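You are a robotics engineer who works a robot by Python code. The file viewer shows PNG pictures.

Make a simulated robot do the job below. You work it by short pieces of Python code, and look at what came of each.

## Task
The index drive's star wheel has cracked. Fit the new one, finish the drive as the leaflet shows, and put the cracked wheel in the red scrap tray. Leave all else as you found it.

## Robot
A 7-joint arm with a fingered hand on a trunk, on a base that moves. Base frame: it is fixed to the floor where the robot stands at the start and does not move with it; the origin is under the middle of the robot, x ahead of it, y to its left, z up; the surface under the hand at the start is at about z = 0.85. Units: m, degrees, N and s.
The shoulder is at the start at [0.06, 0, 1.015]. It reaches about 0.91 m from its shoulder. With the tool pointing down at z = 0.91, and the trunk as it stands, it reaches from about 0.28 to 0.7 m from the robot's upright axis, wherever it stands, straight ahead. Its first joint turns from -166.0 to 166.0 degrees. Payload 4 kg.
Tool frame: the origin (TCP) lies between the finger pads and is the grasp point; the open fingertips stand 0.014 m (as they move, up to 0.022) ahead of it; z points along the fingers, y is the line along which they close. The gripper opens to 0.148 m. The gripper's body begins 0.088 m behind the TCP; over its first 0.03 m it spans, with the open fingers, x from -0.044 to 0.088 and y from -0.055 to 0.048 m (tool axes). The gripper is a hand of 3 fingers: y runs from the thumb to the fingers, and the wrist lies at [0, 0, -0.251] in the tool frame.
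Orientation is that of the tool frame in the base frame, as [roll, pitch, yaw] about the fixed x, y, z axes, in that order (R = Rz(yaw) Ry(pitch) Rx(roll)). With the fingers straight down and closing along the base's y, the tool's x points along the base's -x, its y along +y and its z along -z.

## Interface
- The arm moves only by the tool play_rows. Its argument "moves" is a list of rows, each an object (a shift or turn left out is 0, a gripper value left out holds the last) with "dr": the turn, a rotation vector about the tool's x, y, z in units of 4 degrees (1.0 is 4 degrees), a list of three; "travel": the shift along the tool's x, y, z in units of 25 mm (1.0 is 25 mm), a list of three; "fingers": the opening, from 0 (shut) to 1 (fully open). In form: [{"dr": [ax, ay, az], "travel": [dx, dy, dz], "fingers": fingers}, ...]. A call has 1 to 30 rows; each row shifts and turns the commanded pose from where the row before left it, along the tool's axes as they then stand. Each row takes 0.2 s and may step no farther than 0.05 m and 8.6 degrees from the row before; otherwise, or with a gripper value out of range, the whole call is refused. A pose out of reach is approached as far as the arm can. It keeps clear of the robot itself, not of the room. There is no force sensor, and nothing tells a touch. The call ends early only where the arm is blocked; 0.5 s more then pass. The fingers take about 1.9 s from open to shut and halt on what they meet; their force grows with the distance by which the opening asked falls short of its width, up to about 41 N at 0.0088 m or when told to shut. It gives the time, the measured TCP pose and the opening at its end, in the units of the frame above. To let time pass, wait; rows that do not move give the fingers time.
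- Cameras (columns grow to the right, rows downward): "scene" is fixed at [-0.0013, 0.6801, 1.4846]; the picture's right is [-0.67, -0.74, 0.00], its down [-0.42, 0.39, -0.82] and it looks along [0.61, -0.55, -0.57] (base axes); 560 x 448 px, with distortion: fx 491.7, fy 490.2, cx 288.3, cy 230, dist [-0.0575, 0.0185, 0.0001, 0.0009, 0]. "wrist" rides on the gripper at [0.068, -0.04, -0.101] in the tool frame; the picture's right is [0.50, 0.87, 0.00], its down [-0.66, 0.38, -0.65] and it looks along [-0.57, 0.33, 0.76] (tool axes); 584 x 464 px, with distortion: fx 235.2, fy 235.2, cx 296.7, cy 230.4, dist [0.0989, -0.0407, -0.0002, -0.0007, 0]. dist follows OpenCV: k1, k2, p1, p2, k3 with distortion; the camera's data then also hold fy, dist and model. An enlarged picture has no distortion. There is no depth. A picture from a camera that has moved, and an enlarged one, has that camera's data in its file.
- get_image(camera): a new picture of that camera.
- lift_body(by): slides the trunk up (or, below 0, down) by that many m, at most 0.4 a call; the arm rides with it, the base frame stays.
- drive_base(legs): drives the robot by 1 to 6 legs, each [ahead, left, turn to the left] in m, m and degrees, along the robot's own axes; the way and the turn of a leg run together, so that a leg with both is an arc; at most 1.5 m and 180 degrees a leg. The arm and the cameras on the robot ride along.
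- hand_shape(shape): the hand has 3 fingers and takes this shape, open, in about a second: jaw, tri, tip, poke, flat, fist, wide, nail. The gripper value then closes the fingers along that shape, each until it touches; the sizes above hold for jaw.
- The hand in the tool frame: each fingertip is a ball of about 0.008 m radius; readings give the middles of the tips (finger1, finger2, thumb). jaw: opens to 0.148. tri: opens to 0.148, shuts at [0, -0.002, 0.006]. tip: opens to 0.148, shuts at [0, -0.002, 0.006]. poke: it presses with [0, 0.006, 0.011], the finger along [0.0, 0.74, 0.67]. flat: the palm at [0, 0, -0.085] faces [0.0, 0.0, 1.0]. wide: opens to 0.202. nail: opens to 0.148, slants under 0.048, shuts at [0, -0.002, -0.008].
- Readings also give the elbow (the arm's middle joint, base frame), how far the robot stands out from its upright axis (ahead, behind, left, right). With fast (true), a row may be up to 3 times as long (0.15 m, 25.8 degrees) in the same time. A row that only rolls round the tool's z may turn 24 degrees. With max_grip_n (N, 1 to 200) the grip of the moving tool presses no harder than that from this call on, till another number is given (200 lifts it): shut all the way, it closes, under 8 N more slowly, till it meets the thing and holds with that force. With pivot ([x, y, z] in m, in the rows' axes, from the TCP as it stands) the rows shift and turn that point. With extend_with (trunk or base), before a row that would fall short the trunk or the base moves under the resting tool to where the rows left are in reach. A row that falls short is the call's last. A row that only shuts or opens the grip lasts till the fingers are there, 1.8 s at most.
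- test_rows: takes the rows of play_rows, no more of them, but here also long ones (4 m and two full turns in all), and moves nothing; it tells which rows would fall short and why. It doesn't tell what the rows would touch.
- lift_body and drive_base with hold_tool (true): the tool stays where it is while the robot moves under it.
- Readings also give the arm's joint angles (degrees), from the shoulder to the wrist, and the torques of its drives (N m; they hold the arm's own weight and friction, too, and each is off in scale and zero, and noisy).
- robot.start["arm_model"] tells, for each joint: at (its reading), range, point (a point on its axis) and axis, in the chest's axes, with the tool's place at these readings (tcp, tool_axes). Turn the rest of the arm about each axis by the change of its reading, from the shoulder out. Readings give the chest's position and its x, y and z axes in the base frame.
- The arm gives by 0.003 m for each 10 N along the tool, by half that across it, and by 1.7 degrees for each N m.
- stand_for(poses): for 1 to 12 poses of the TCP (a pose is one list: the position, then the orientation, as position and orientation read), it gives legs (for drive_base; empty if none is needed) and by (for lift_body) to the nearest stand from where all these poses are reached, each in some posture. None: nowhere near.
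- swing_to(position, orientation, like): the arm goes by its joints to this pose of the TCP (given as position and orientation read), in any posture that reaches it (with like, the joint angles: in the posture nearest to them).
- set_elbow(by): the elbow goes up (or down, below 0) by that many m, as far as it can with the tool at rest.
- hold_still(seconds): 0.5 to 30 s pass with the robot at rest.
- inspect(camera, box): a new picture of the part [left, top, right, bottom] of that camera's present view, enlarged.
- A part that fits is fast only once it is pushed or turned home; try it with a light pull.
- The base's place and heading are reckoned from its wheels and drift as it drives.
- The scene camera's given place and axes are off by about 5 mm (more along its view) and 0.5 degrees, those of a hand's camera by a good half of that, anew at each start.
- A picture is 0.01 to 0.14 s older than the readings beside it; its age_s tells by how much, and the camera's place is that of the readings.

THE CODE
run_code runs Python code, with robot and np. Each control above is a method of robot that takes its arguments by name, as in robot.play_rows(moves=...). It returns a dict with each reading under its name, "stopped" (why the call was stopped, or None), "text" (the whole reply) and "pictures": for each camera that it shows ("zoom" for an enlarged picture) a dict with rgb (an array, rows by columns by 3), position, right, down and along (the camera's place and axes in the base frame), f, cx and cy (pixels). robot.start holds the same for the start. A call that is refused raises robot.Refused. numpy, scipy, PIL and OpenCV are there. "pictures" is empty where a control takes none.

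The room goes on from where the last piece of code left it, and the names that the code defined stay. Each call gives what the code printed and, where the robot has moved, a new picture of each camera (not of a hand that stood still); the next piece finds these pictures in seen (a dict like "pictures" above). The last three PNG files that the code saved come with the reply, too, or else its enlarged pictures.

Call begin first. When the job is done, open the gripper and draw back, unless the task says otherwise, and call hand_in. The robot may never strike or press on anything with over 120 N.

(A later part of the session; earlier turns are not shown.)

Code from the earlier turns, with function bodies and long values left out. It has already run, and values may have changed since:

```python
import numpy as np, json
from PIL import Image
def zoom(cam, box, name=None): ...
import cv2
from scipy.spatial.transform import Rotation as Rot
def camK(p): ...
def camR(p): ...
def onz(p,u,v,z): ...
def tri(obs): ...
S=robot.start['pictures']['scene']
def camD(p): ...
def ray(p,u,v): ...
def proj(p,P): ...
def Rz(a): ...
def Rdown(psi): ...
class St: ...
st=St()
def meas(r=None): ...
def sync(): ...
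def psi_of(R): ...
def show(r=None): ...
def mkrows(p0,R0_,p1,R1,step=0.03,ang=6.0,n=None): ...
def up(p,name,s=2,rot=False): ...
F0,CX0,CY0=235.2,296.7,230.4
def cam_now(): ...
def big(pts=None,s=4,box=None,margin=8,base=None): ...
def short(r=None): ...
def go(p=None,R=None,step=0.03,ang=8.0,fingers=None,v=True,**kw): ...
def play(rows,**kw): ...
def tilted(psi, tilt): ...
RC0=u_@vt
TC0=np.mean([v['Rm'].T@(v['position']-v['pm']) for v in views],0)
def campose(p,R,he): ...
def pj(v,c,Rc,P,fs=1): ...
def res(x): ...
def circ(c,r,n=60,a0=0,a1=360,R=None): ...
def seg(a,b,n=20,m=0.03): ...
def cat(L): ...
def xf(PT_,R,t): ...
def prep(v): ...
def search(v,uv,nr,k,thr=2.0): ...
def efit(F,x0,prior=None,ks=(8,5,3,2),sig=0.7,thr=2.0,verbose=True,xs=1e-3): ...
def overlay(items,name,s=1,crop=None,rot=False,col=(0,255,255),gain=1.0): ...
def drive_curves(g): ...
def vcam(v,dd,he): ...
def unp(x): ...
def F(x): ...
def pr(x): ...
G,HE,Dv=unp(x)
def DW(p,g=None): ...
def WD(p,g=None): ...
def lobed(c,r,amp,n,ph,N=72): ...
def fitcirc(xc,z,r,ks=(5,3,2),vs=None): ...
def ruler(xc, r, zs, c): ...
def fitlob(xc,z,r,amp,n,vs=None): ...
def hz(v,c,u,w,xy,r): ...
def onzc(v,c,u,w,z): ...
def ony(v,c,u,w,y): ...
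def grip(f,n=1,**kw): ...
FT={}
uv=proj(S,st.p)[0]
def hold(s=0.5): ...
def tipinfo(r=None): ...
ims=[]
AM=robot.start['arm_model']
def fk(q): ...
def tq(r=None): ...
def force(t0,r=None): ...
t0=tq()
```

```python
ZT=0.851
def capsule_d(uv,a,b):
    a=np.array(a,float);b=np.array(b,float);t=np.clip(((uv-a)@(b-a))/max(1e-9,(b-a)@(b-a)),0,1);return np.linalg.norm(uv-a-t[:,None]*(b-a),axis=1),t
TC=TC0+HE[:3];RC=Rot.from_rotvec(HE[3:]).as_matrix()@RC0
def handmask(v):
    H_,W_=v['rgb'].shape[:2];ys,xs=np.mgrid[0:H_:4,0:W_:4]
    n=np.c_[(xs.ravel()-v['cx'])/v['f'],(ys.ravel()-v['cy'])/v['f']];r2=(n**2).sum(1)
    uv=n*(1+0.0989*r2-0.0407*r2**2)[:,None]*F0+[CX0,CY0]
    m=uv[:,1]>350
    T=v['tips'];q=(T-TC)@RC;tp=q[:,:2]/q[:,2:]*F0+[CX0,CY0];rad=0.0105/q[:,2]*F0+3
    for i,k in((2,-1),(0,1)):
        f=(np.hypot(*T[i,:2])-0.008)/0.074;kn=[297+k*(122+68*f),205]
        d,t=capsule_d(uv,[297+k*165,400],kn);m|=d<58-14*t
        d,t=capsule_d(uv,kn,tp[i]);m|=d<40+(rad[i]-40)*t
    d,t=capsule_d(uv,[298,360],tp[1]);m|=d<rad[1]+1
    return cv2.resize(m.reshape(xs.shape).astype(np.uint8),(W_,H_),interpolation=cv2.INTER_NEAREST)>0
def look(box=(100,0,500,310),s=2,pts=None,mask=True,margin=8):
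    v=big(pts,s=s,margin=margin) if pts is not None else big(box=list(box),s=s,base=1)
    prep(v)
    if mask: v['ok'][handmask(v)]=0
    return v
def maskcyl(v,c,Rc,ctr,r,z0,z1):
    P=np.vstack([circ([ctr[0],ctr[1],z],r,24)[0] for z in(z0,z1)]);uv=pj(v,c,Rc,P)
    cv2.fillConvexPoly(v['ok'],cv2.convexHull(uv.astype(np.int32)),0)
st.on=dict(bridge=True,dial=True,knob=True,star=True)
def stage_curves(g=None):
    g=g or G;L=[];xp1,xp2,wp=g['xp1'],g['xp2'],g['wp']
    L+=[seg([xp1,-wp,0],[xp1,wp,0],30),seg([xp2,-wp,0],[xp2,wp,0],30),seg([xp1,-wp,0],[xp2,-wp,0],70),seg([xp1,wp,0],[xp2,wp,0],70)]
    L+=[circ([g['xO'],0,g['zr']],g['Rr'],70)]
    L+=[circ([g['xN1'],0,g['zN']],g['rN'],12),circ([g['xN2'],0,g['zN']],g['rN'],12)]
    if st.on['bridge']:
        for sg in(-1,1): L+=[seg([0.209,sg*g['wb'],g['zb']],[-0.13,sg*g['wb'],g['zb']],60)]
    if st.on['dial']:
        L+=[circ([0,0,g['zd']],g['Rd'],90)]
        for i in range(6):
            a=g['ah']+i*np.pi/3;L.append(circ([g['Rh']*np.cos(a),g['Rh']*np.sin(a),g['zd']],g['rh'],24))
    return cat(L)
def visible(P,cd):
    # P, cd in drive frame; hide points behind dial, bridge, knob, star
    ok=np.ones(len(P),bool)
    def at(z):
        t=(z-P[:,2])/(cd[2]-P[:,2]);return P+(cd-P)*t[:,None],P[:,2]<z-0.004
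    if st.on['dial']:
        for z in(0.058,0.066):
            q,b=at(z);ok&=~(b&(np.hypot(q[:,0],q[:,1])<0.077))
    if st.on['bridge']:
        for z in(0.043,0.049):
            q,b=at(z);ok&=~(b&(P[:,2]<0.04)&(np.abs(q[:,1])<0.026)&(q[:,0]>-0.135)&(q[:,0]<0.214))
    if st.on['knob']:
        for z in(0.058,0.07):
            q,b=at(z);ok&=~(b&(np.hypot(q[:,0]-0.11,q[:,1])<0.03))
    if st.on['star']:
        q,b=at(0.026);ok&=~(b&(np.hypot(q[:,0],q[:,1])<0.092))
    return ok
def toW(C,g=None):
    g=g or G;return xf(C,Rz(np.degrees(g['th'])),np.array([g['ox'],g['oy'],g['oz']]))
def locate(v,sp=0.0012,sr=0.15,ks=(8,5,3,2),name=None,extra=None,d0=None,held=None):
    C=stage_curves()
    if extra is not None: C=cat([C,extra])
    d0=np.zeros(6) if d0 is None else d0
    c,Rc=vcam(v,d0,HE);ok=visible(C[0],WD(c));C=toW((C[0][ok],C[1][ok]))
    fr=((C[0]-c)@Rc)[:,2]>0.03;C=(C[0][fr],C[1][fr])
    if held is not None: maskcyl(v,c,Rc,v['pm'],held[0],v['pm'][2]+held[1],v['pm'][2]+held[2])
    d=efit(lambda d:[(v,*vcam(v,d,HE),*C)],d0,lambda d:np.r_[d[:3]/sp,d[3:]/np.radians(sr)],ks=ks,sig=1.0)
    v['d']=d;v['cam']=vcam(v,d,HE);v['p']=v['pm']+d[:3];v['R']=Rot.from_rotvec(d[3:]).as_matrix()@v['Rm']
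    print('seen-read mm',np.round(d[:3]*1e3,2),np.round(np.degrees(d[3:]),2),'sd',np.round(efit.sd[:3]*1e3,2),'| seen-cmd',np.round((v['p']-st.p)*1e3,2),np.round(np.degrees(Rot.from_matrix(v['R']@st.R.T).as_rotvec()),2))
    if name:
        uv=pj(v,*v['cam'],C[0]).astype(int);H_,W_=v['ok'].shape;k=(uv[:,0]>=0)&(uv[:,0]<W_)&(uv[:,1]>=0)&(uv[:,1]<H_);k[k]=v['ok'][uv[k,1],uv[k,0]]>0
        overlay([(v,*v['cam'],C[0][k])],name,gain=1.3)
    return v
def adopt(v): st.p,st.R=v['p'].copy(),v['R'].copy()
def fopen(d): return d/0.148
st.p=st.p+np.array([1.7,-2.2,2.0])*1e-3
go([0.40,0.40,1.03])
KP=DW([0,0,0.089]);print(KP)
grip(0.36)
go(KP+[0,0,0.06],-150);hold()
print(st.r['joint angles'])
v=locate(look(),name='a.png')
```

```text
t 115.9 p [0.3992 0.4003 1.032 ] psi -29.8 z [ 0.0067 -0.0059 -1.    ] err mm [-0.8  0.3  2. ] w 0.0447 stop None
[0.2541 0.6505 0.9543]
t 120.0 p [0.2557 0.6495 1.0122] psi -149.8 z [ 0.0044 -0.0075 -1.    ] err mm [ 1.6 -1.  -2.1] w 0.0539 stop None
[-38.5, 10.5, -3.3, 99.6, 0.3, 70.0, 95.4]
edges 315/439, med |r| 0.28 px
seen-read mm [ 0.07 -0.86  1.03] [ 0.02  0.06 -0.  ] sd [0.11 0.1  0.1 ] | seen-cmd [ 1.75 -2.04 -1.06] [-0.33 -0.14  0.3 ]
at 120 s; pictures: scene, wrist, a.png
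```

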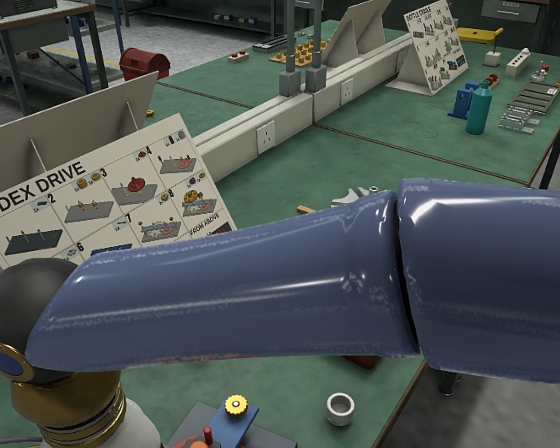

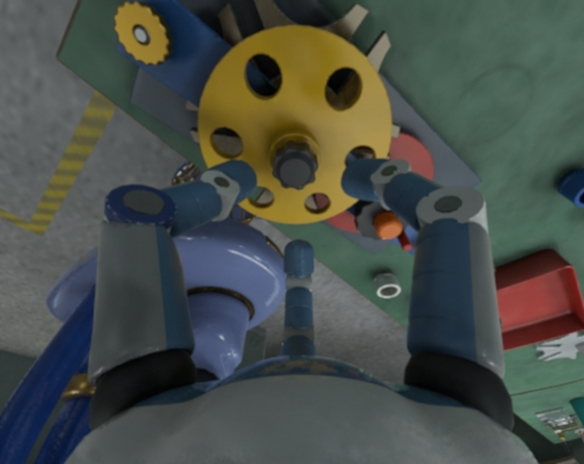

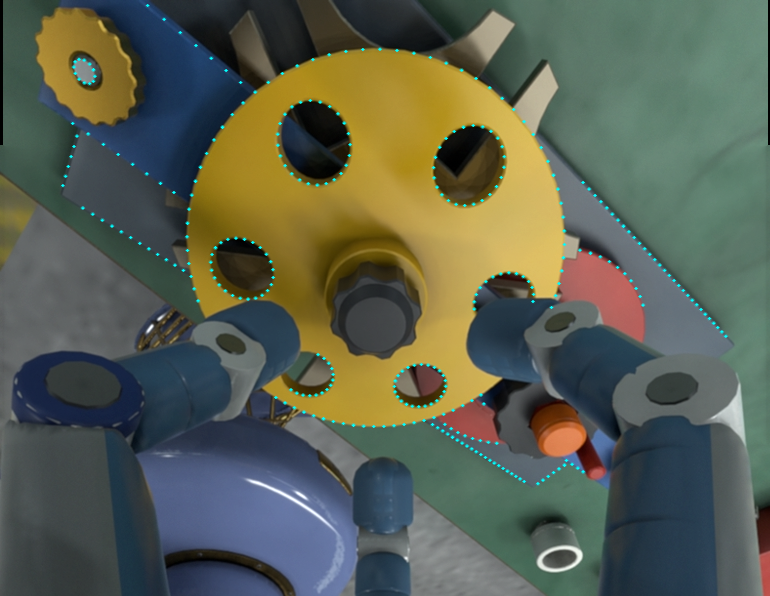

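```python
def roll(deg,rise=0.0,per=15.0,**kw):
    """turn about the tool axis, + = anticlockwise from above; rise in m"""
    n=max(1,int(np.ceil(abs(deg)/per-1e-9)))
    rows=[{'dr':[0,0,float(-deg/n/4)],'travel':[0,0,float(-rise/n/0.025)]} for i in range(n)]
    if rise==0: rows=[{'dr':q['dr']} for q in rows]
    r=play(rows,**kw);st.p=st.p-st.R[:,2]*rise;st.R=st.R@Rz(-deg)
    if r['stopped'] or short(r): print('SHORT/STOP',short(r),r['stopped']);sync();st.bad=True
    else: st.bad=False
    return r
adopt(v);go(KP+[0,0,0.035],-150);hold()
v=locate(look());adopt(v);go(KP+[0,0,0.035],-150);hold()
v=locate(look())
for i in range(4):
    roll(60,per=20);hold();print(psi_of(st.R),st.r['joint angles'],tq());v=locate(look())
roll(-240,per=20);hold();print(psi_of(st.R),st.r['joint angles'],tq());v=locate(look(),name='a.png')
```

```text
t 121.1 p [0.2501 0.65   0.9888] psi -150.2 z [-0.0039 -0.0002 -1.    ] err mm [-4.  -0.5 -0.5] w 0.0539 stop None
edges 288/430, med |r| 0.29 px
seen-read mm [ 2.13 -0.83  0.81] [ 0.01  0.01 -0.  ] sd [0.08 0.07 0.09] | seen-cmd [-1.69 -1.3   0.42] [-0.    0.23 -0.2 ]
t 122.0 p [0.2535 0.6531 0.9883] psi -150.2 z [ 0.0013  0.0048 -1.    ] err mm [-0.6  2.6 -1. ] w 0.0539 stop None
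edges 286/432, med |r| 0.32 px
seen-read mm [ 1.02 -1.45  1.12] [-0.01 -0.05  0.  ] sd [0.08 0.08 0.09] | seen-cmd [0.4  1.07 0.13] [ 0.35 -0.07 -0.2 ]
-90.00000000000003 [-37.0, 11.5, -1.0, 102.3, 0.4, 65.7, 36.4] [ 0.03 -9.79  0.23 -6.36  0.14 -0.01  0.03]
edges 274/418, med |r| 0.34 px
seen-read mm [-0.11  0.23  0.53] [0.06 0.07 0.13] sd [0.09 0.07 0.1 ] | seen-cmd [0.77 3.76 0.83] [ 0.36 -0.23 -0.08]
-30.00000000000003 [-30.7, 11.6, 6.0, 102.3, -1.2, 65.8, -22.4] [-0.07 -9.62  0.31 -6.44  0.11 -0.02  0.03]
edges 273/435, med |r| 0.34 px
seen-read mm [-0.29 -0.31  0.48] [-0.13  0.03 -0.17] sd [0.08 0.08 0.08] | seen-cmd [0.69 2.92 0.39] [ 0.13 -0.12 -0.17]
29.99999999999996 [-24.5, 11.8, 13.2, 102.3, -2.9, 65.8, -80.7] [-0.07 -9.9   0.58 -6.34  0.08 -0.02  0.04]
edges 249/439, med |r| 0.19 px
seen-read mm [-0.31 -0.8   0.01] [ 0.04 -0.06  0.01] sd [0.07 0.08 0.09] | seen-cmd [-0.03  3.33  0.62] [ 0.27 -0.27 -0.19]
89.99999999999994 [-18.1, 12.3, 20.7, 102.1, -4.7, 66.2, -139.1] [-0.12 -9.9   0.81 -6.52  0.08 -0.04  0.02]
edges 224/442, med |r| 0.23 px
seen-read mm [ 0.04 -1.2   0.94] [-0.05  0.05  0.1 ] sd [0.1  0.08 0.09] | seen-cmd [0.43 3.42 1.44] [ 0.15 -0.15 -0.2 ]
-150.00000000000003 [-39.4, 11.7, -3.7, 102.3, 0.5, 66.0, 96.0] [  0.07 -10.1    0.22  -6.34   0.13  -0.07  -0.06]
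edges 283/431, med |r| 0.30 px
seen-read mm [ 0.86 -1.8   1.4 ] [-0.03 -0.04  0.06] sd [0.08 0.07 0.09] | seen-cmd [ 0.34  2.52 -0.19] [-0.2  -0.14  0.06]
at 132 s; pictures: scene, wrist, a.png
```

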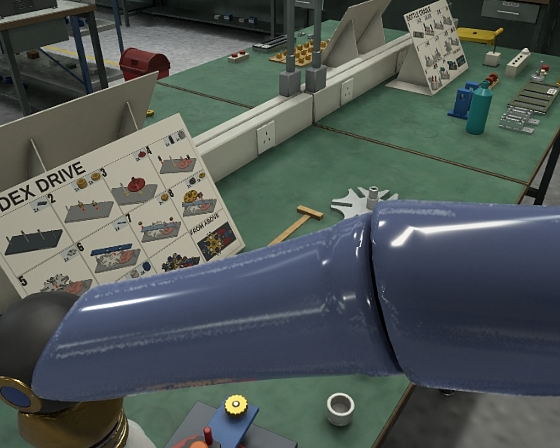

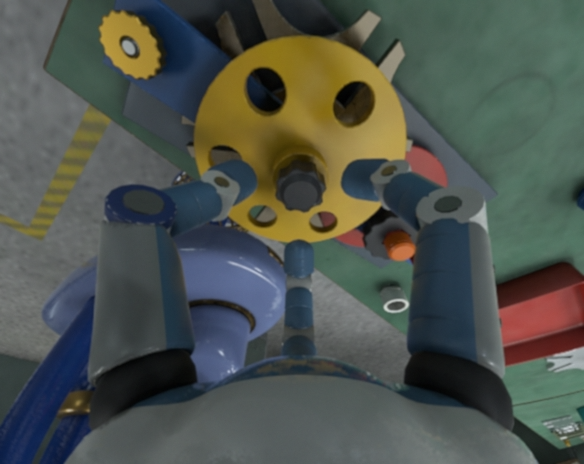

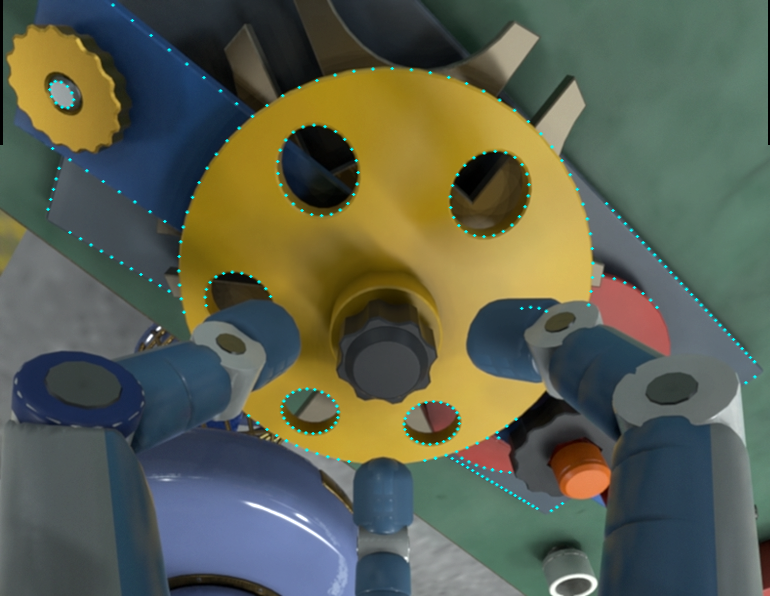

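```python
st.p=st.p+np.array([0.4,3.0,0.6])*1e-3
go(KP+[0,0,0.02],-180,fingers=0.32);go(KP+[0,0,0.006],step=0.007);hold()
v=locate(look())
t0=tq()
grip(0.25);hold();grip(0.0,max_grip_n=20);hold();print(tipinfo(),force(t0),tq())
v=locate(look(),name='a.png')
for i in range(4):
    roll(15,per=5);print(round(psi_of(meas()[1]),1),meas()[0],force(t0),tq()[6],tipinfo())
hold();v=locate(look(),name='b.png')
```

```text
t 133.1 p [0.2539 0.6509 0.972 ] psi -180.0 z [ 0.0035  0.0017 -1.    ] err mm [-0.2  0.4 -2.3] w 0.0476 stop None
t 134.0 p [0.2525 0.6509 0.9593] psi -180.0 z [ 0.0035  0.0017 -1.    ] err mm [-1.6  0.4 -1. ] w 0.0471 stop None
edges 208/410, med |r| 0.30 px
seen-read mm [ 0.72 -0.65  1.26] [ 0.05  0.16 -0.06] sd [0.06 0.05 0.07] | seen-cmd [-0.8  -0.23  0.07] [ 0.15 -0.04 -0.06]
w 0.0290 r [22.9 21.3 21.5] z [6.5 6.3 5.9] [ 0.463   0.6488 -2.2728] [  0.02 -10.65  -0.01  -6.62   0.13  -0.14   0.04]
edges 194/410, med |r| 0.26 px
seen-read mm [ 0.49 -1.18  0.3 ] [0.03 0.12 0.  ] sd [0.05 0.06 0.07] | seen-cmd [-0.83 -0.16 -0.5 ] [ 0.13 -0.08  0.  ]
-165.5 [0.2536 0.6498 0.9584] [ 2.3916  1.5033 -2.5986] -0.37 w 0.0287 r [21.7 21.3 21.7] z [4.6 6.  4.4]
-150.1 [0.2515 0.6496 0.9589] [-4.2754 -3.9168 -2.4846] -0.14 w 0.0287 r [22.8 19.1 21.6] z [6.3 5.4 4.8]
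-135.3 [0.2519 0.6493 0.9589] [-4.5895 -5.0329 -2.407 ] -0.07 w 0.0288 r [22.8 19.9 22. ] z [6.3 5.4 4.9]
-119.9 [0.2525 0.6497 0.9595] [-1.1744 -2.5268 -0.8383] -0.11 w 0.0289 r [22.8 20.9 22. ] z [6.3 6.6 4.9]
edges 142/405, med |r| 0.36 px
seen-read mm [ 1.53 -1.44  0.6 ] [0.12 0.12 0.  ] sd [0.08 0.06 0.1 ] | seen-cmd [-0.09 -2.22 -0.2 ] [ 0.32 -0.34  0.1 ]
at 142 s; pictures: scene, wrist, a.png, b.png
```

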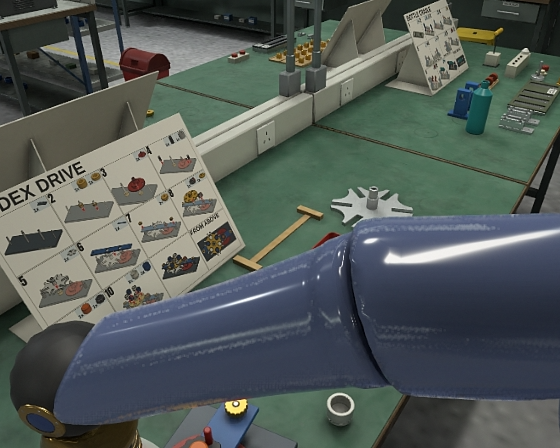

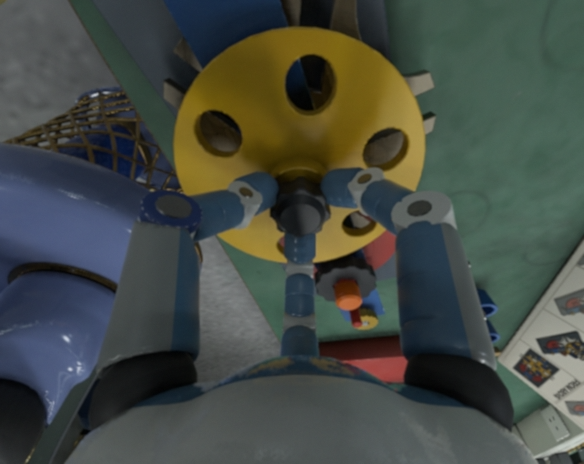

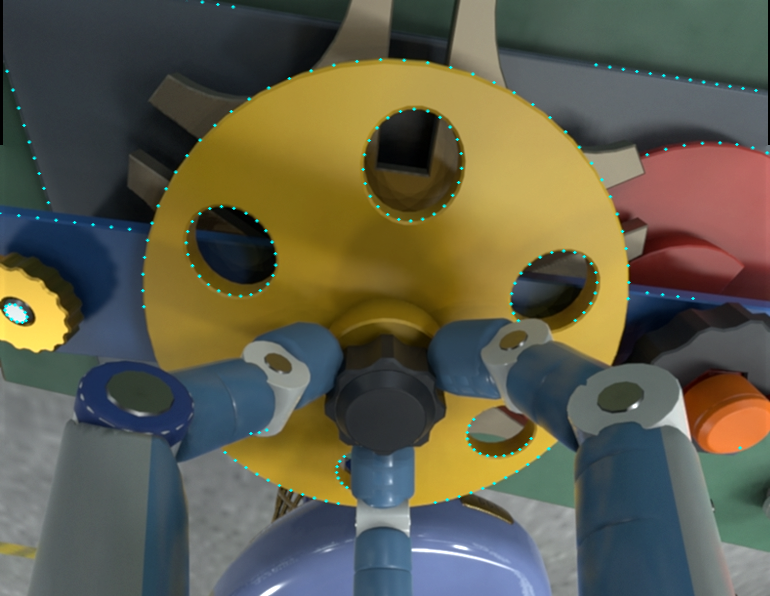

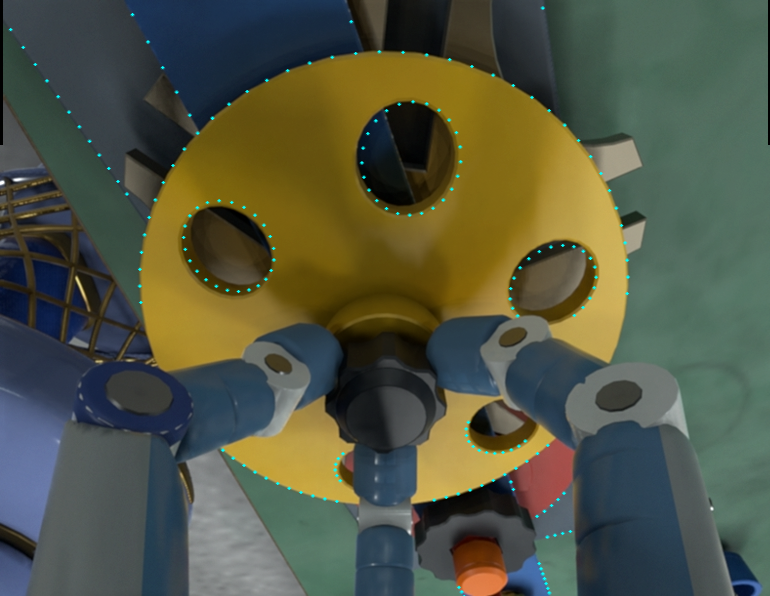

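```python
v=locate(v,sp=0.002,sr=1.5,ks=(12,8,5,3,2),name='a.png')
S0=robot.start['pictures']['scene'];S1=robot.get_image(camera='scene')['pictures']['scene']
a=np.hstack([S0['rgb'][385:448,170:310],S1['rgb'][385:448,170:310]]);Image.fromarray(a).resize((1120,252),Image.BICUBIC).save('b.png')
```

```text
edges 154/405, med |r| 0.25 px
seen-read mm [ 1.47 -1.41  0.54] [ 0.16  0.18 -1.66] sd [0.09 0.06 0.08] | seen-cmd [-0.15 -2.18 -0.26] [ 0.35 -0.29 -1.56]
at 142 s; pictures: a.png, b.png
```

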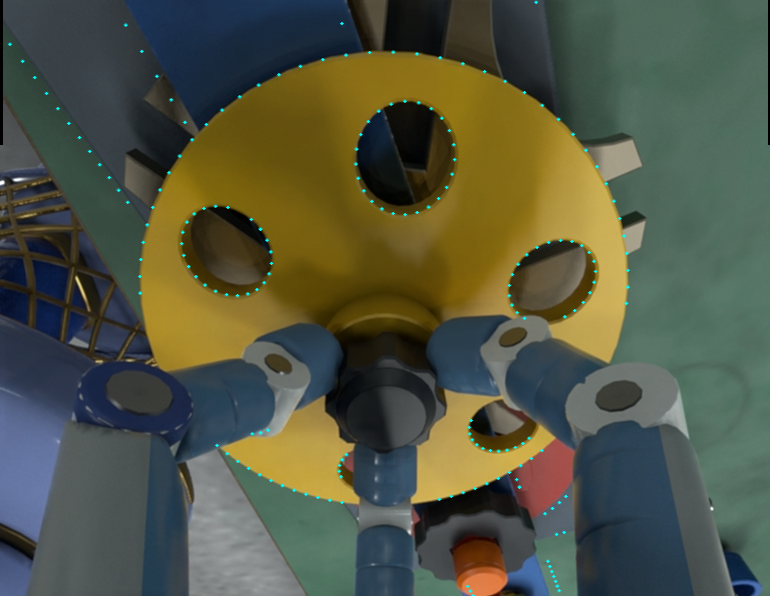

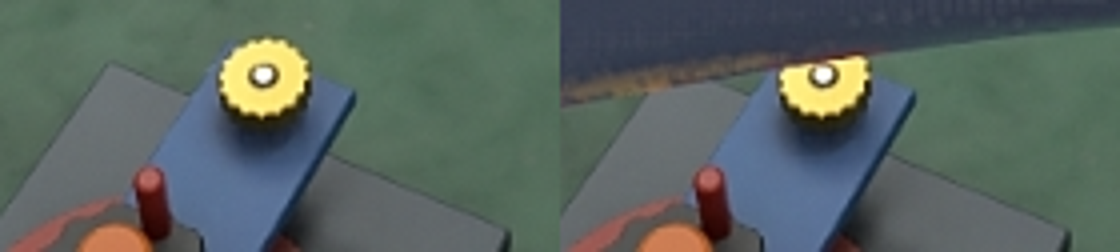

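```python
G['ah']+=np.radians(1.66)
def Kcurves(x):
    # x: centre of top face (3), lobe phase
    return cat([circ(x[:3],0.0107,36),lobed(np.array(x[:3])-[0,0,0.0049],0.0169,0.0021,8,x[3],64)])
def zoomtool(v,r=0.03,z=0.0,s=5):
    P=[v['p']+[a*r,b*r,z] for a in(-1,1) for b in(-1,1)]
    u=look(pts=P,s=s,margin=2);u['cam']=v['cam'];u['p']=v['p'];u['R']=v['R'];return u
def fitK(v,z,ph=None,name=None):
    u=zoomtool(v,0.022,0.002);best=None
    for p_ in ([ph] if ph is not None else np.radians(np.arange(0,45,9))):
        x=efit(lambda x:[(u,*u['cam'],*Kcurves(x))],[*v['p'][:2],z,p_],ks=(10,6,3,2),verbose=False,thr=1.0)
        P,T=Kcurves(x);uv=pj(u,*u['cam'],P);d=pj(u,*u['cam'],P+T*1e-4)-uv;d/=np.linalg.norm(d,axis=1)[:,None]
        off,ok=search(u,uv,np.c_[-d[:,1],d[:,0]],3,1.0);sc=np.sum(ok*np.exp(-off**2/2))
        if best is None or sc>best[0]: best=(sc,x)
    x=best[1];print('K',WD(x[:3]),'phase',np.degrees(x[3])%45,'score',round(best[0]))
    if name: overlay([(u,*u['cam'],Kcurves(x)[0])],name,1.3,gain=2)
    return x
v=locate(v);fitK(v,0.9657,name='a.png')
for i in range(4):
    roll(52.5,rise=0.0003,per=8);print(round(psi_of(meas()[1]),1),meas()[0],force(t0),tq()[6],tipinfo())
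hold();v=locate(look());fitK(v,0.967,name='b.png')
```

```text
edges 184/405, med |r| 0.23 px
seen-read mm [ 1.49 -1.36  0.55] [0.07 0.11 0.02] sd [0.06 0.05 0.08] | seen-cmd [-0.13 -2.13 -0.24] [ 0.26 -0.35  0.12]
K [0.0007 0.0002 0.1009] phase 42.50262363215186 score 41
-67.7 [0.2538 0.6512 0.959 ] [ 3.8595 -2.8389 -1.0154] -0.02 w 0.0287 r [21.4 20.6 21. ] z [5.7 6.2 5. ]
-15.3 [0.2548 0.6509 0.9593] [ 2.7478 -2.3343 -0.2186] -0.01 w 0.0287 r [21.4 20.6 22.3] z [5.7 6.2 4.8]
37.6 [0.2552 0.6521 0.9588] [ 5.2611  4.7211 -1.4719] -0.06 w 0.0291 r [22.1 20.6 20.7] z [6.5 6.2 5.4]
90.1 [0.2532 0.653  0.9602] [ 0.4019  3.1133 -1.4364] 0.0 w 0.0291 r [22.1 20.6 21.5] z [6.5 6.2 5.5]
edges 177/407, med |r| 0.34 px
seen-read mm [ 0.1  -1.39  0.42] [ 0.01 -0.13 -0.65] sd [0.07 0.06 0.08] | seen-cmd [-0.82  1.13 -0.88] [ 0.2  -0.33 -0.45]
K [-0.0003 -0.0005  0.1016] phase 24.97762739594986 score 34
at 150 s; pictures: scene, wrist, a.png, b.png
```

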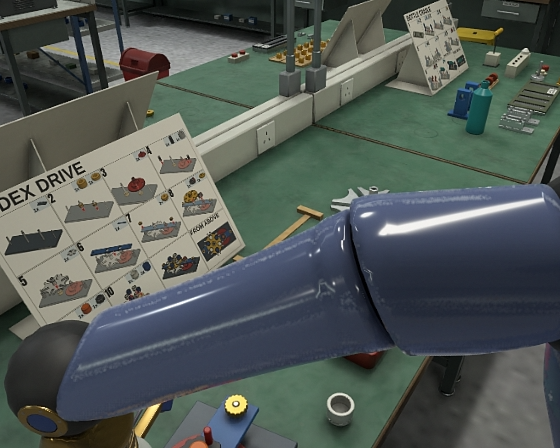

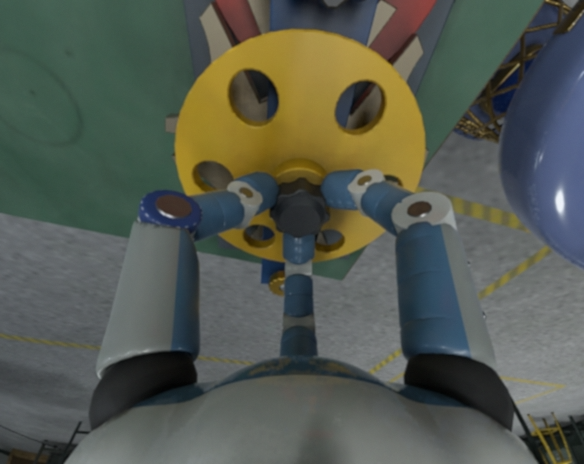

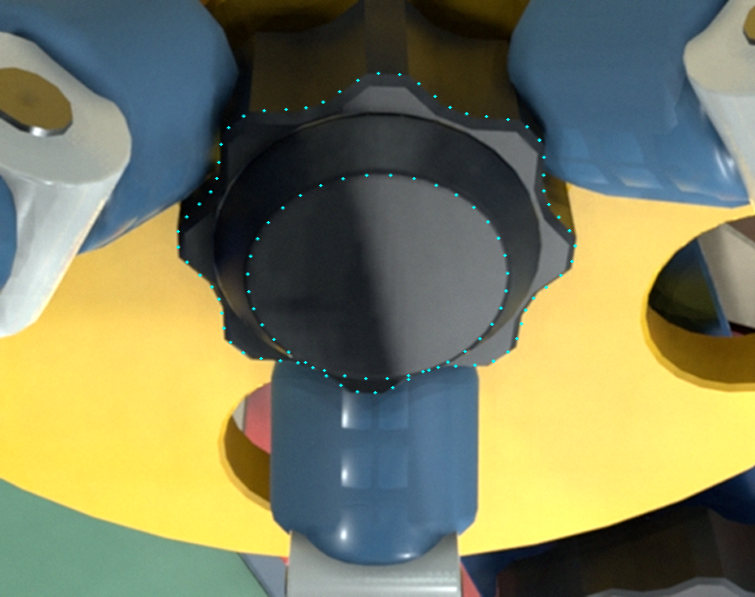

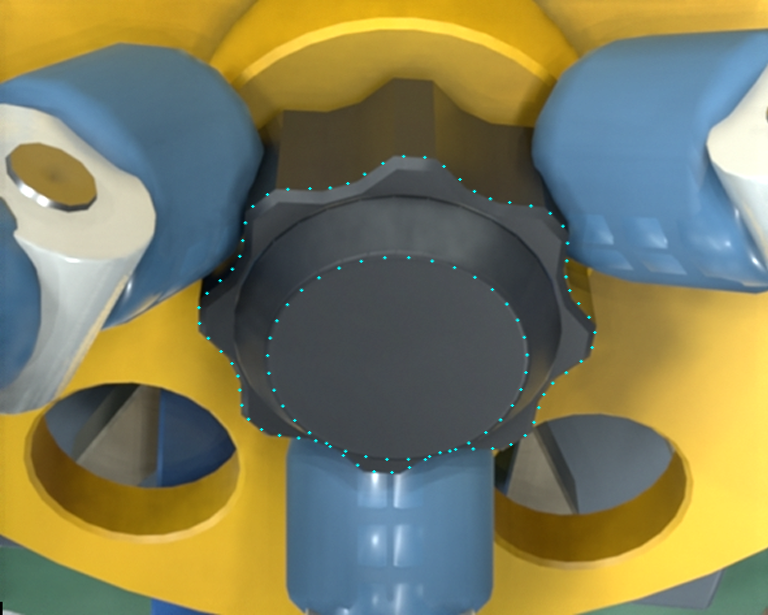

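```python
def locate(v,sp=0.0012,sr=0.15,ks=(8,5,3,2),name=None,extra=None,d0=None,held=None,pr=True):
    C=stage_curves()
    isd=np.zeros(len(C[0]),bool)
    if st.on['dial']: isd[-144:]=True
    if extra is not None: C=cat([C,extra]);isd=np.r_[isd,np.zeros(len(extra[0]),bool)]
    d0=np.zeros(6) if d0 is None else d0
    c,Rc=vcam(v,d0,HE);ok=visible(C[0],WD(c))&(((toW(C)[0]-c)@Rc)[:,2]>0.03);C=(C[0][ok],C[1][ok]);isd=isd[ok]
    if held is not None: maskcyl(v,c,Rc,v['pm'],held[0],v['pm'][2]+held[1],v['pm'][2]+held[2])
    def CC(a):
        P,T=C[0].copy(),C[1].copy();R=Rz(np.degrees(a));P[isd]=P[isd]@R.T;T[isd]=T[isd]@R.T;return toW((P,T))
    d=efit(lambda d:[(v,*vcam(v,d,HE),*CC(d[6]))],np.r_[d0,0],lambda d:np.r_[d[:3]/sp,d[3:6]/np.radians(sr),d[6]/0.05],ks=ks,sig=1.0,verbose=pr)
    Cw=CC(d[6]);G['ah']+=d[6];d=d[:6]
    v['d']=d;v['cam']=vcam(v,d,HE);v['p']=v['pm']+d[:3];v['R']=Rot.from_rotvec(d[3:]).as_matrix()@v['Rm']
    if pr: print('seen-read',np.round(d[:3]*1e3,1),np.round(np.degrees(d[3:]),2),'sd',np.round(efit.sd[:3]*1e3,2),'| seen-cmd',np.round((v['p']-st.p)*1e3,2),np.round(np.degrees(Rot.from_matrix(v['R']@st.R.T).as_rotvec()),2))
    if name:
        uv=pj(v,*v['cam'],Cw[0]).astype(int);H_,W_=v['ok'].shape;k=(uv[:,0]>=0)&(uv[:,0]<W_)&(uv[:,1]>=0)&(uv[:,1]<H_);k[k]=v['ok'][uv[k,1],uv[k,0]]>0
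        overlay([(v,*v['cam'],Cw[0][k])],name,gain=1.3)
    return v
def rel(d,step=0.01,**kw): return go(st.p+np.array(d,float),step=step,v=False,**kw)
def pulltest(h=0.003):
    t=tq();z0=meas()[0][2];rel([0,0,h]);Fz=force(t)[2];print('pull: F %.1f dz %.1f'%(Fz,(meas()[0][2]-z0)*1e3),tipinfo());return Fz
pulltest();rel([0,0,-0.003])
grip(0.33);hold();roll(-270,per=22.5);hold();t0=tq()
grip(0.25);hold();grip(0.0,max_grip_n=15);hold();print(tipinfo())
for i in range(3):
    roll(90,rise=0.0005,per=8);print(round(psi_of(meas()[1]),1),meas()[0],force(t0),tq()[6],tipinfo())
hold();v=locate(look());fitK(v,0.9685,name='b.png')
pulltest()
```

```text
pull: F -5.5 dz 0.4 w 0.0291 r [21.3 20.6 21.5] z [6.1 6.2 5.5]
w 0.0349 r [22.3 21.5 22.4] z [3.9 4.3 4.9]
-89.9 [0.2533 0.6518 0.9599] [-0.3832 -0.8968  1.2176] -0.01 w 0.0348 r [22.3 21.5 22.4] z [3.9 4.3 4.9]
0.0 [0.253  0.6515 0.9598] [ 0.4659 -0.6709  1.7569] -0.01 w 0.0348 r [22.3 21.5 22.4] z [3.9 4.3 4.9]
90.0 [0.2527 0.6519 0.96  ] [ 0.7968 -1.1138  4.7807] -0.08 w 0.0344 r [22.3 21.5 22.4] z [3.9 4.3 4.9]
edges 192/408, med |r| 0.26 px
seen-read [-0.4 -0.3  0.5] [-0.25 -0.08  0.13] sd [0.06 0.05 0.08] | seen-cmd [-0.75  0.46 -1.44] [ 0.15 -0.28  0.13]
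K [-0.0004 -0.0002  0.1025] phase 25.308283587431625 score 36
pull: F -6.4 dz 0.9 w 0.0345 r [22.3 21.5 22.4] z [3.9 4.3 4.9]
at 167 s; pictures: scene, wrist, b.png
```

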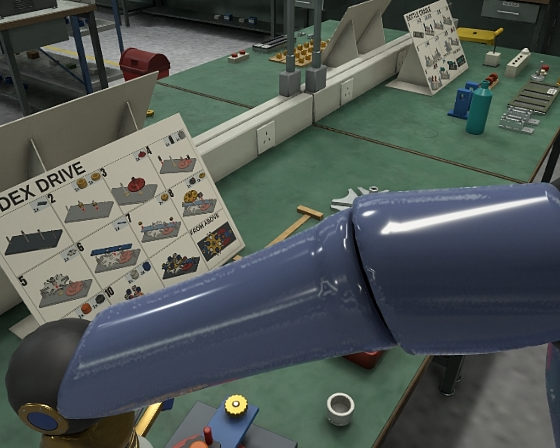

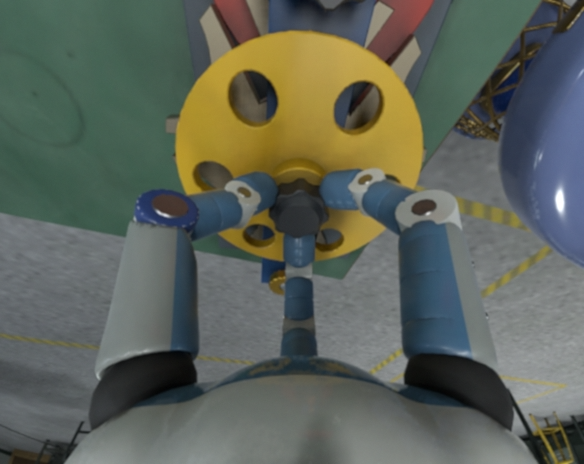

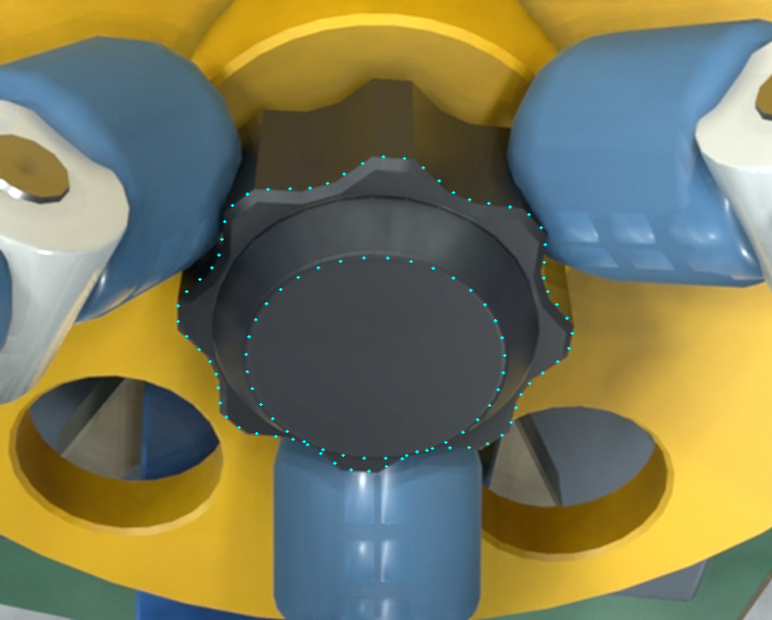

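```python
rel([0,0,-0.004])
def stroke(deg,pitch,fo,fc,gn=15,back=True,per=10):
    global t0
    if back:
        grip(fo);roll(-deg,per=22.5);t0=tq()
        grip(fc);grip(0.0,max_grip_n=gn);hold()
    for i in range(3):
        roll(deg/3,rise=pitch*deg/3/360,per=per)
        print('  ',round(psi_of(meas()[1]),1),meas()[0],np.round(force(t0),1),tq()[6],st.r['grip_width'])
turnsK=540
for k in range(5):
    stroke(270,0.00125,0.33,0.26);turnsK+=270
    Fz=pulltest(0.004);print(turnsK)
    if Fz>-4: break
    rel([0,0,-0.004])
hold();v=locate(look());fitK(v,v['p'][2]+0.0065,name='b.png')
```

```text
-90.1 [0.253  0.6494 0.9589] [ 0.1 -0.3  0.6] -0.11 0.0291
   -0.2 [0.2535 0.6496 0.959 ] [ 1.4 -2.1  1.1] -0.06 0.0291
   90.2 [0.2531 0.6494 0.9594] [1.8 2.6 1.8] -0.07 0.0286
pull: F -10.0 dz -0.1 w 0.0284 r [22.2 22.2 21.7] z [5.8 6.3 6.8]
810
   -90.1 [0.2541 0.651  0.9597] [ 0.3 -1.2  1.4] -0.02 0.0295
   0.0 [0.2528 0.6509 0.9583] [3.8 1.9 0.6] 0.01 0.03
   89.9 [0.253  0.6511 0.9585] [ 1.  -1.5  2.5] 0.02 0.0301
pull: F -8.6 dz 0.4 w 0.0299 r [21.6 21.9 21.5] z [5.2 5.2 5.9]
1080
   -90.2 [0.2541 0.6502 0.9584] [ 1.1 -0.9  1.1] -0.11 0.0286
   0.0 [0.2531 0.6514 0.9587] [1.9 2.  0.9] -0.01 0.028
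   90.3 [0.2539 0.6508 0.9586] [1.7 1.3 4.6] -0.08 0.0285
pull: F -10.0 dz 1.3 w 0.0284 r [21.5 21.2 22.3] z [6.4 4.4 5.7]
1350
   -90.0 [0.254  0.6507 0.9585] [ 0.8 -1.9  1.8] -0.04 0.0305
   0.2 [0.2544 0.6512 0.9588] [4.4 0.7 0.6] -0.02 0.0307
   90.3 [0.2527 0.6526 0.9588] [2.1 0.6 2. ] 0.03 0.0305
pull: F -0.8 dz 3.1 w 0.0305 r [22.1 20.6 22.1] z [5.1 5.9 5.3]
1620
edges 191/409, med |r| 0.27 px
seen-read [ 0.9 -1.1  1.3] [-0.15 -0.06  0.05] sd [0.07 0.05 0.08] | seen-cmd [-1.1   0.63 -6.47] [ 0.15 -0.06 -0.05]
K [ 0.0001 -0.0005  0.1089] phase 28.367450720570137 score 23
at 225 s; pictures: scene, wrist, b.png
```

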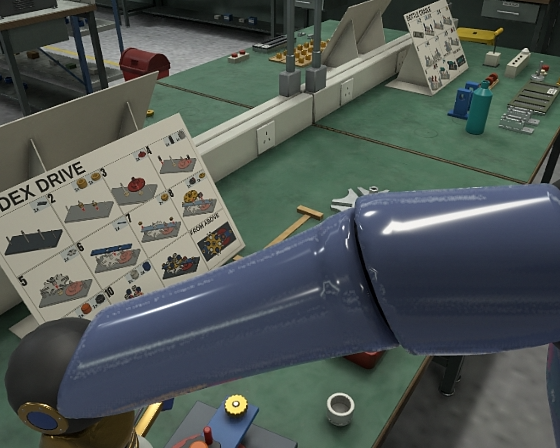

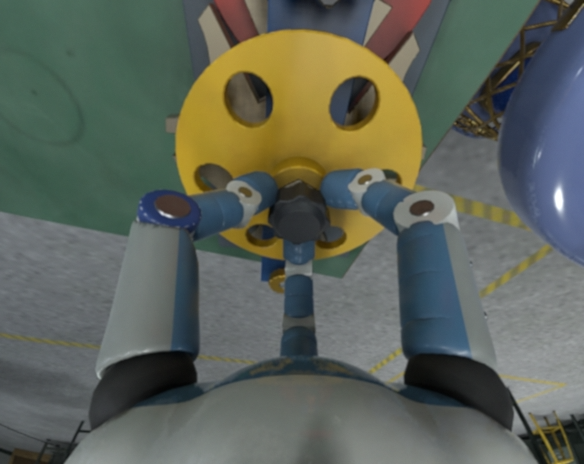

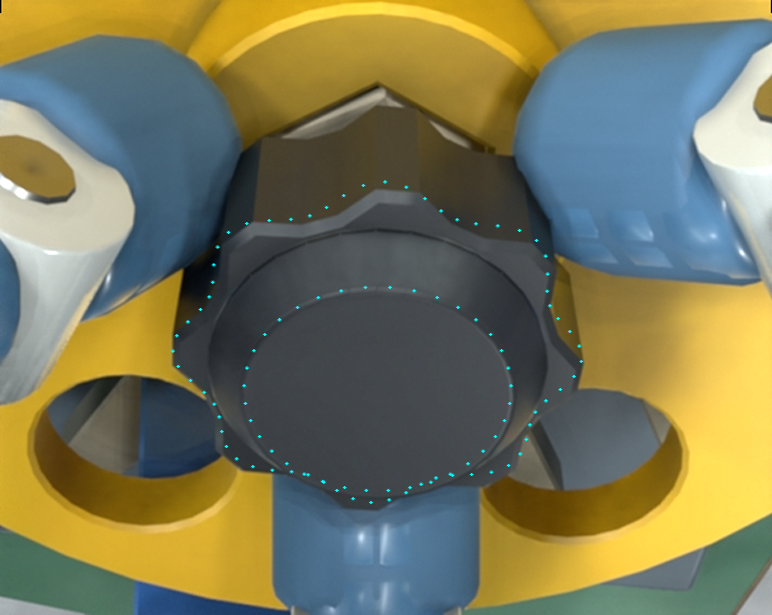

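```python
adopt(v)
def q2(a): return [float(x) for x in np.round(a,2)]
def roll(deg,rise=0.0,per=15.0,**kw):
    n=max(1,int(np.ceil(abs(deg)/per-1e-9)))
    cz=np.round(np.linspace(0,-deg/4,n+1),2)
    tz=np.round(np.linspace(0,-rise/0.025,n+1)/0.02)*0.02
    rows=[]
    for i in range(n):
        q={'dr':[0,0,round(float(cz[i+1]-cz[i]),2)]}
        if abs(tz[i+1]-tz[i])>1e-6: q['travel']=[0,0,round(float(tz[i+1]-tz[i]),2)]
        rows.append(q)
    r=play(rows,**kw);st.p=st.p+st.R[:,2]*tz[-1]*0.025;st.R=st.R@Rz(cz[-1]*4)
    if r['stopped'] or short(r): print('SHORT/STOP',short(r),r['stopped']);sync();st.bad=True
    else: st.bad=False
    return r
rel([0,0,-0.001]);t0=tq()
for i in range(6):
    rel([0,0,-0.001]);Fz=force(t0);print(meas()[0],Fz)
    if Fz[2]>2.5: break
for i in range(3):
    roll(-90,rise=-0.0005 if i==1 else 0,per=8);print('  ',round(psi_of(meas()[1]),1),meas()[0],np.round(force(t0),1),tq()[6],st.r['grip_width'])
pulltest(0.005);rel([0,0,-0.004])
hold();v=locate(look());fitK(v,v['p'][2]+0.011,name='b.png')
```

```text
[0.2533 0.6513 0.9605] [0.5916 0.2656 0.5157]
[0.2532 0.6513 0.9604] [-0.2623 -0.2352  3.9099]
   0.0 [0.2541 0.6524 0.959 ] [ 2.4  3.1 -3.3] 0.06 0.0301
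   -90.1 [0.2542 0.6499 0.9582] [ 2.7  2.4 -4.1] 0.06 0.0301
   179.8 [0.2533 0.6513 0.9577] [-2.1  0.2 -4.3] 0.08 0.0306
pull: F -9.8 dz 1.5 w 0.0299 r [21.9 21.6 22.1] z [4.6 5.8 5.3]
edges 177/410, med |r| 0.52 px
seen-read [ 0.1 -1.9  1.2] [-0.11  0.31 -0.02] sd [0.07 0.08 0.09] | seen-cmd [ 1.79 -1.23 -0.8 ] [-0.06  0.27  0.03]
K [0.0004 0.0012 0.1052] phase 23.846624953130714 score 31
at 236 s; pictures: scene, wrist, b.png
```

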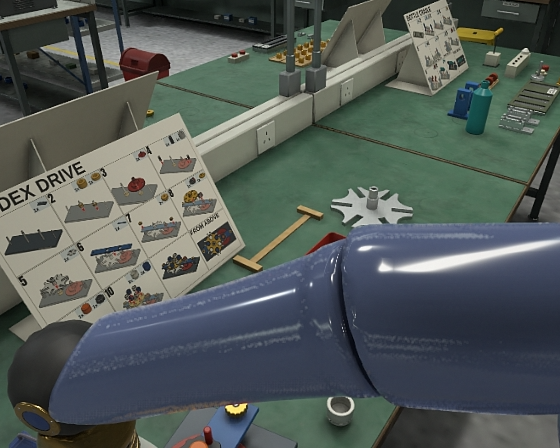

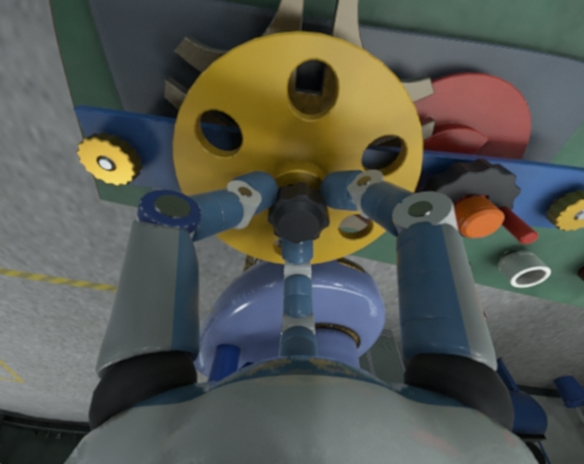

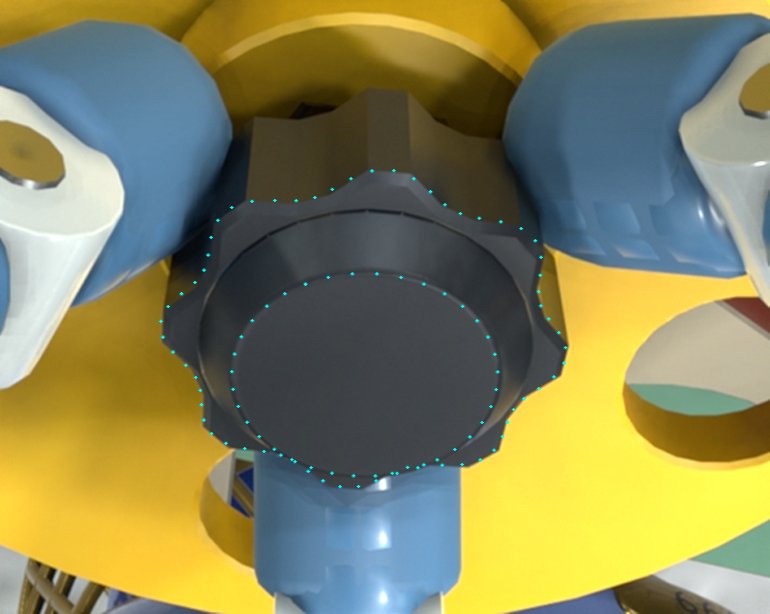

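```python
def mkrows(p0,R0_,p1,R1,step=0.03,ang=6.0,n=None):
    rv=Rot.from_matrix(R0_.T@R1).as_rotvec()
    if n is None: n=max(1,int(np.ceil(np.linalg.norm(p1-p0)/step-1e-9)),int(np.ceil(np.degrees(np.linalg.norm(rv))/ang-1e-9)))
    rows=[];p=p0.copy();R=R0_.copy()
    for i in range(1,n+1):
        Ri=R0_@Rot.from_rotvec(rv*i/n).as_matrix();pi=p0+(p1-p0)*i/n
        tr=np.round(R.T@(pi-p)/0.025,2);dr=np.round(np.degrees(Rot.from_matrix(R.T@Ri).as_rotvec())/4,2)
        rows.append({'dr':q2(dr),'travel':q2(tr)});p=p+R@tr*0.025;R=R@Rot.from_rotvec(np.radians(dr*4)).as_matrix()
    mkrows.end=(p,R)
    return rows
def go(p=None,R=None,step=0.03,ang=8.0,fingers=None,v=True,**kw):
    p=st.p.copy() if p is None else np.array(p,float)
    R=st.R if R is None else (Rdown(R) if np.isscalar(R) else R)
    rows=mkrows(st.p,st.R,p,R,step,ang)
    if fingers is not None:
        for q in rows: q['fingers']=float(fingers)
    r=play(rows,**kw); st.p,st.R=mkrows.end
    if v: show()
    if r['stopped'] or short(r):
        print('SHORT/STOP',short(r),r['stopped']); sync(); st.bad=True
    else: st.bad=False
    return r
grip(0.33);hold();v=locate(look());adopt(v)
go(DW([0,0,0.105-0.0035]),-180);roll(-20);hold();v=locate(look());t0=tq()
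grip(0.26);grip(0,max_grip_n=15);hold();print(tipinfo())
for i in range(3):
    roll(100,rise=0.0005 if i<2 else 0,per=10);print('  ',round(psi_of(meas()[1]),1),meas()[0],np.round(force(t0),1),tq()[6],st.r['grip_width'])
Fz=pulltest(0.004)
if Fz>-4:
    rel([0,0,0.008],step=0.004);print(force(t0));rel([0,0,0.025])
    hold();v=locate(look(),name='a.png');xk=fitK(v,v['p'][2]+0.004,name='b.png');print(v['R'].T@(xk[:3]-v['p']))
```

```text
edges 213/411, med |r| 0.33 px
seen-read [ 2.  -1.8  0.7] [ 0.05  0.21 -0.14] sd [0.06 0.06 0.07] | seen-cmd [ 1.65 -1.53  0.27] [ 0.31  0.06 -0.19]
t 238.5 p [0.2533 0.653  0.9665] psi 180.0 z [ 0.0052 -0.007  -1.    ] err mm [-0.9  2.5 -0.3] w 0.0494 stop None
edges 193/420, med |r| 0.23 px
seen-read [ 0.3 -1.6  1.2] [0.04 0.18 0.4 ] sd [0.06 0.07 0.08] | seen-cmd [-1.27 -0.22  0.26] [-0.45  0.03  0.8 ]
w 0.0288 r [23.5 20.6 21.8] z [7.1 4.6 6.5]
   -100.0 [0.2534 0.6508 0.9659] [-2.  -6.6 -1.7] -0.07 0.0288
   0.3 [0.255  0.6499 0.9664] [ 4.5 -3.  -2.5] -0.01 0.0278
   100.3 [0.2538 0.6515 0.9664] [2.1 1.3 0.2] 0.03 0.0286
pull: F 0.2 dz 3.7 w 0.0282 r [23.8 21.2 21.7] z [5.8 6.1 5.8]
[-0.0954 -1.3593  1.0661]
edges 187/445, med |r| 0.24 px
seen-read [-0.4 -0.4  1.1] [-0.09  0.08 -0.  ] sd [0.13 0.12 0.12] | seen-cmd [-0.93  0.22 -0.48] [-0.48 -0.1  -0.01]
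K [ 0.0007 -0.001   0.1424] phase 9.007222579783582 score 37
[ 0.0014  0.     -0.0034]
at 253 s; pictures: scene, wrist, a.png, b.png
```

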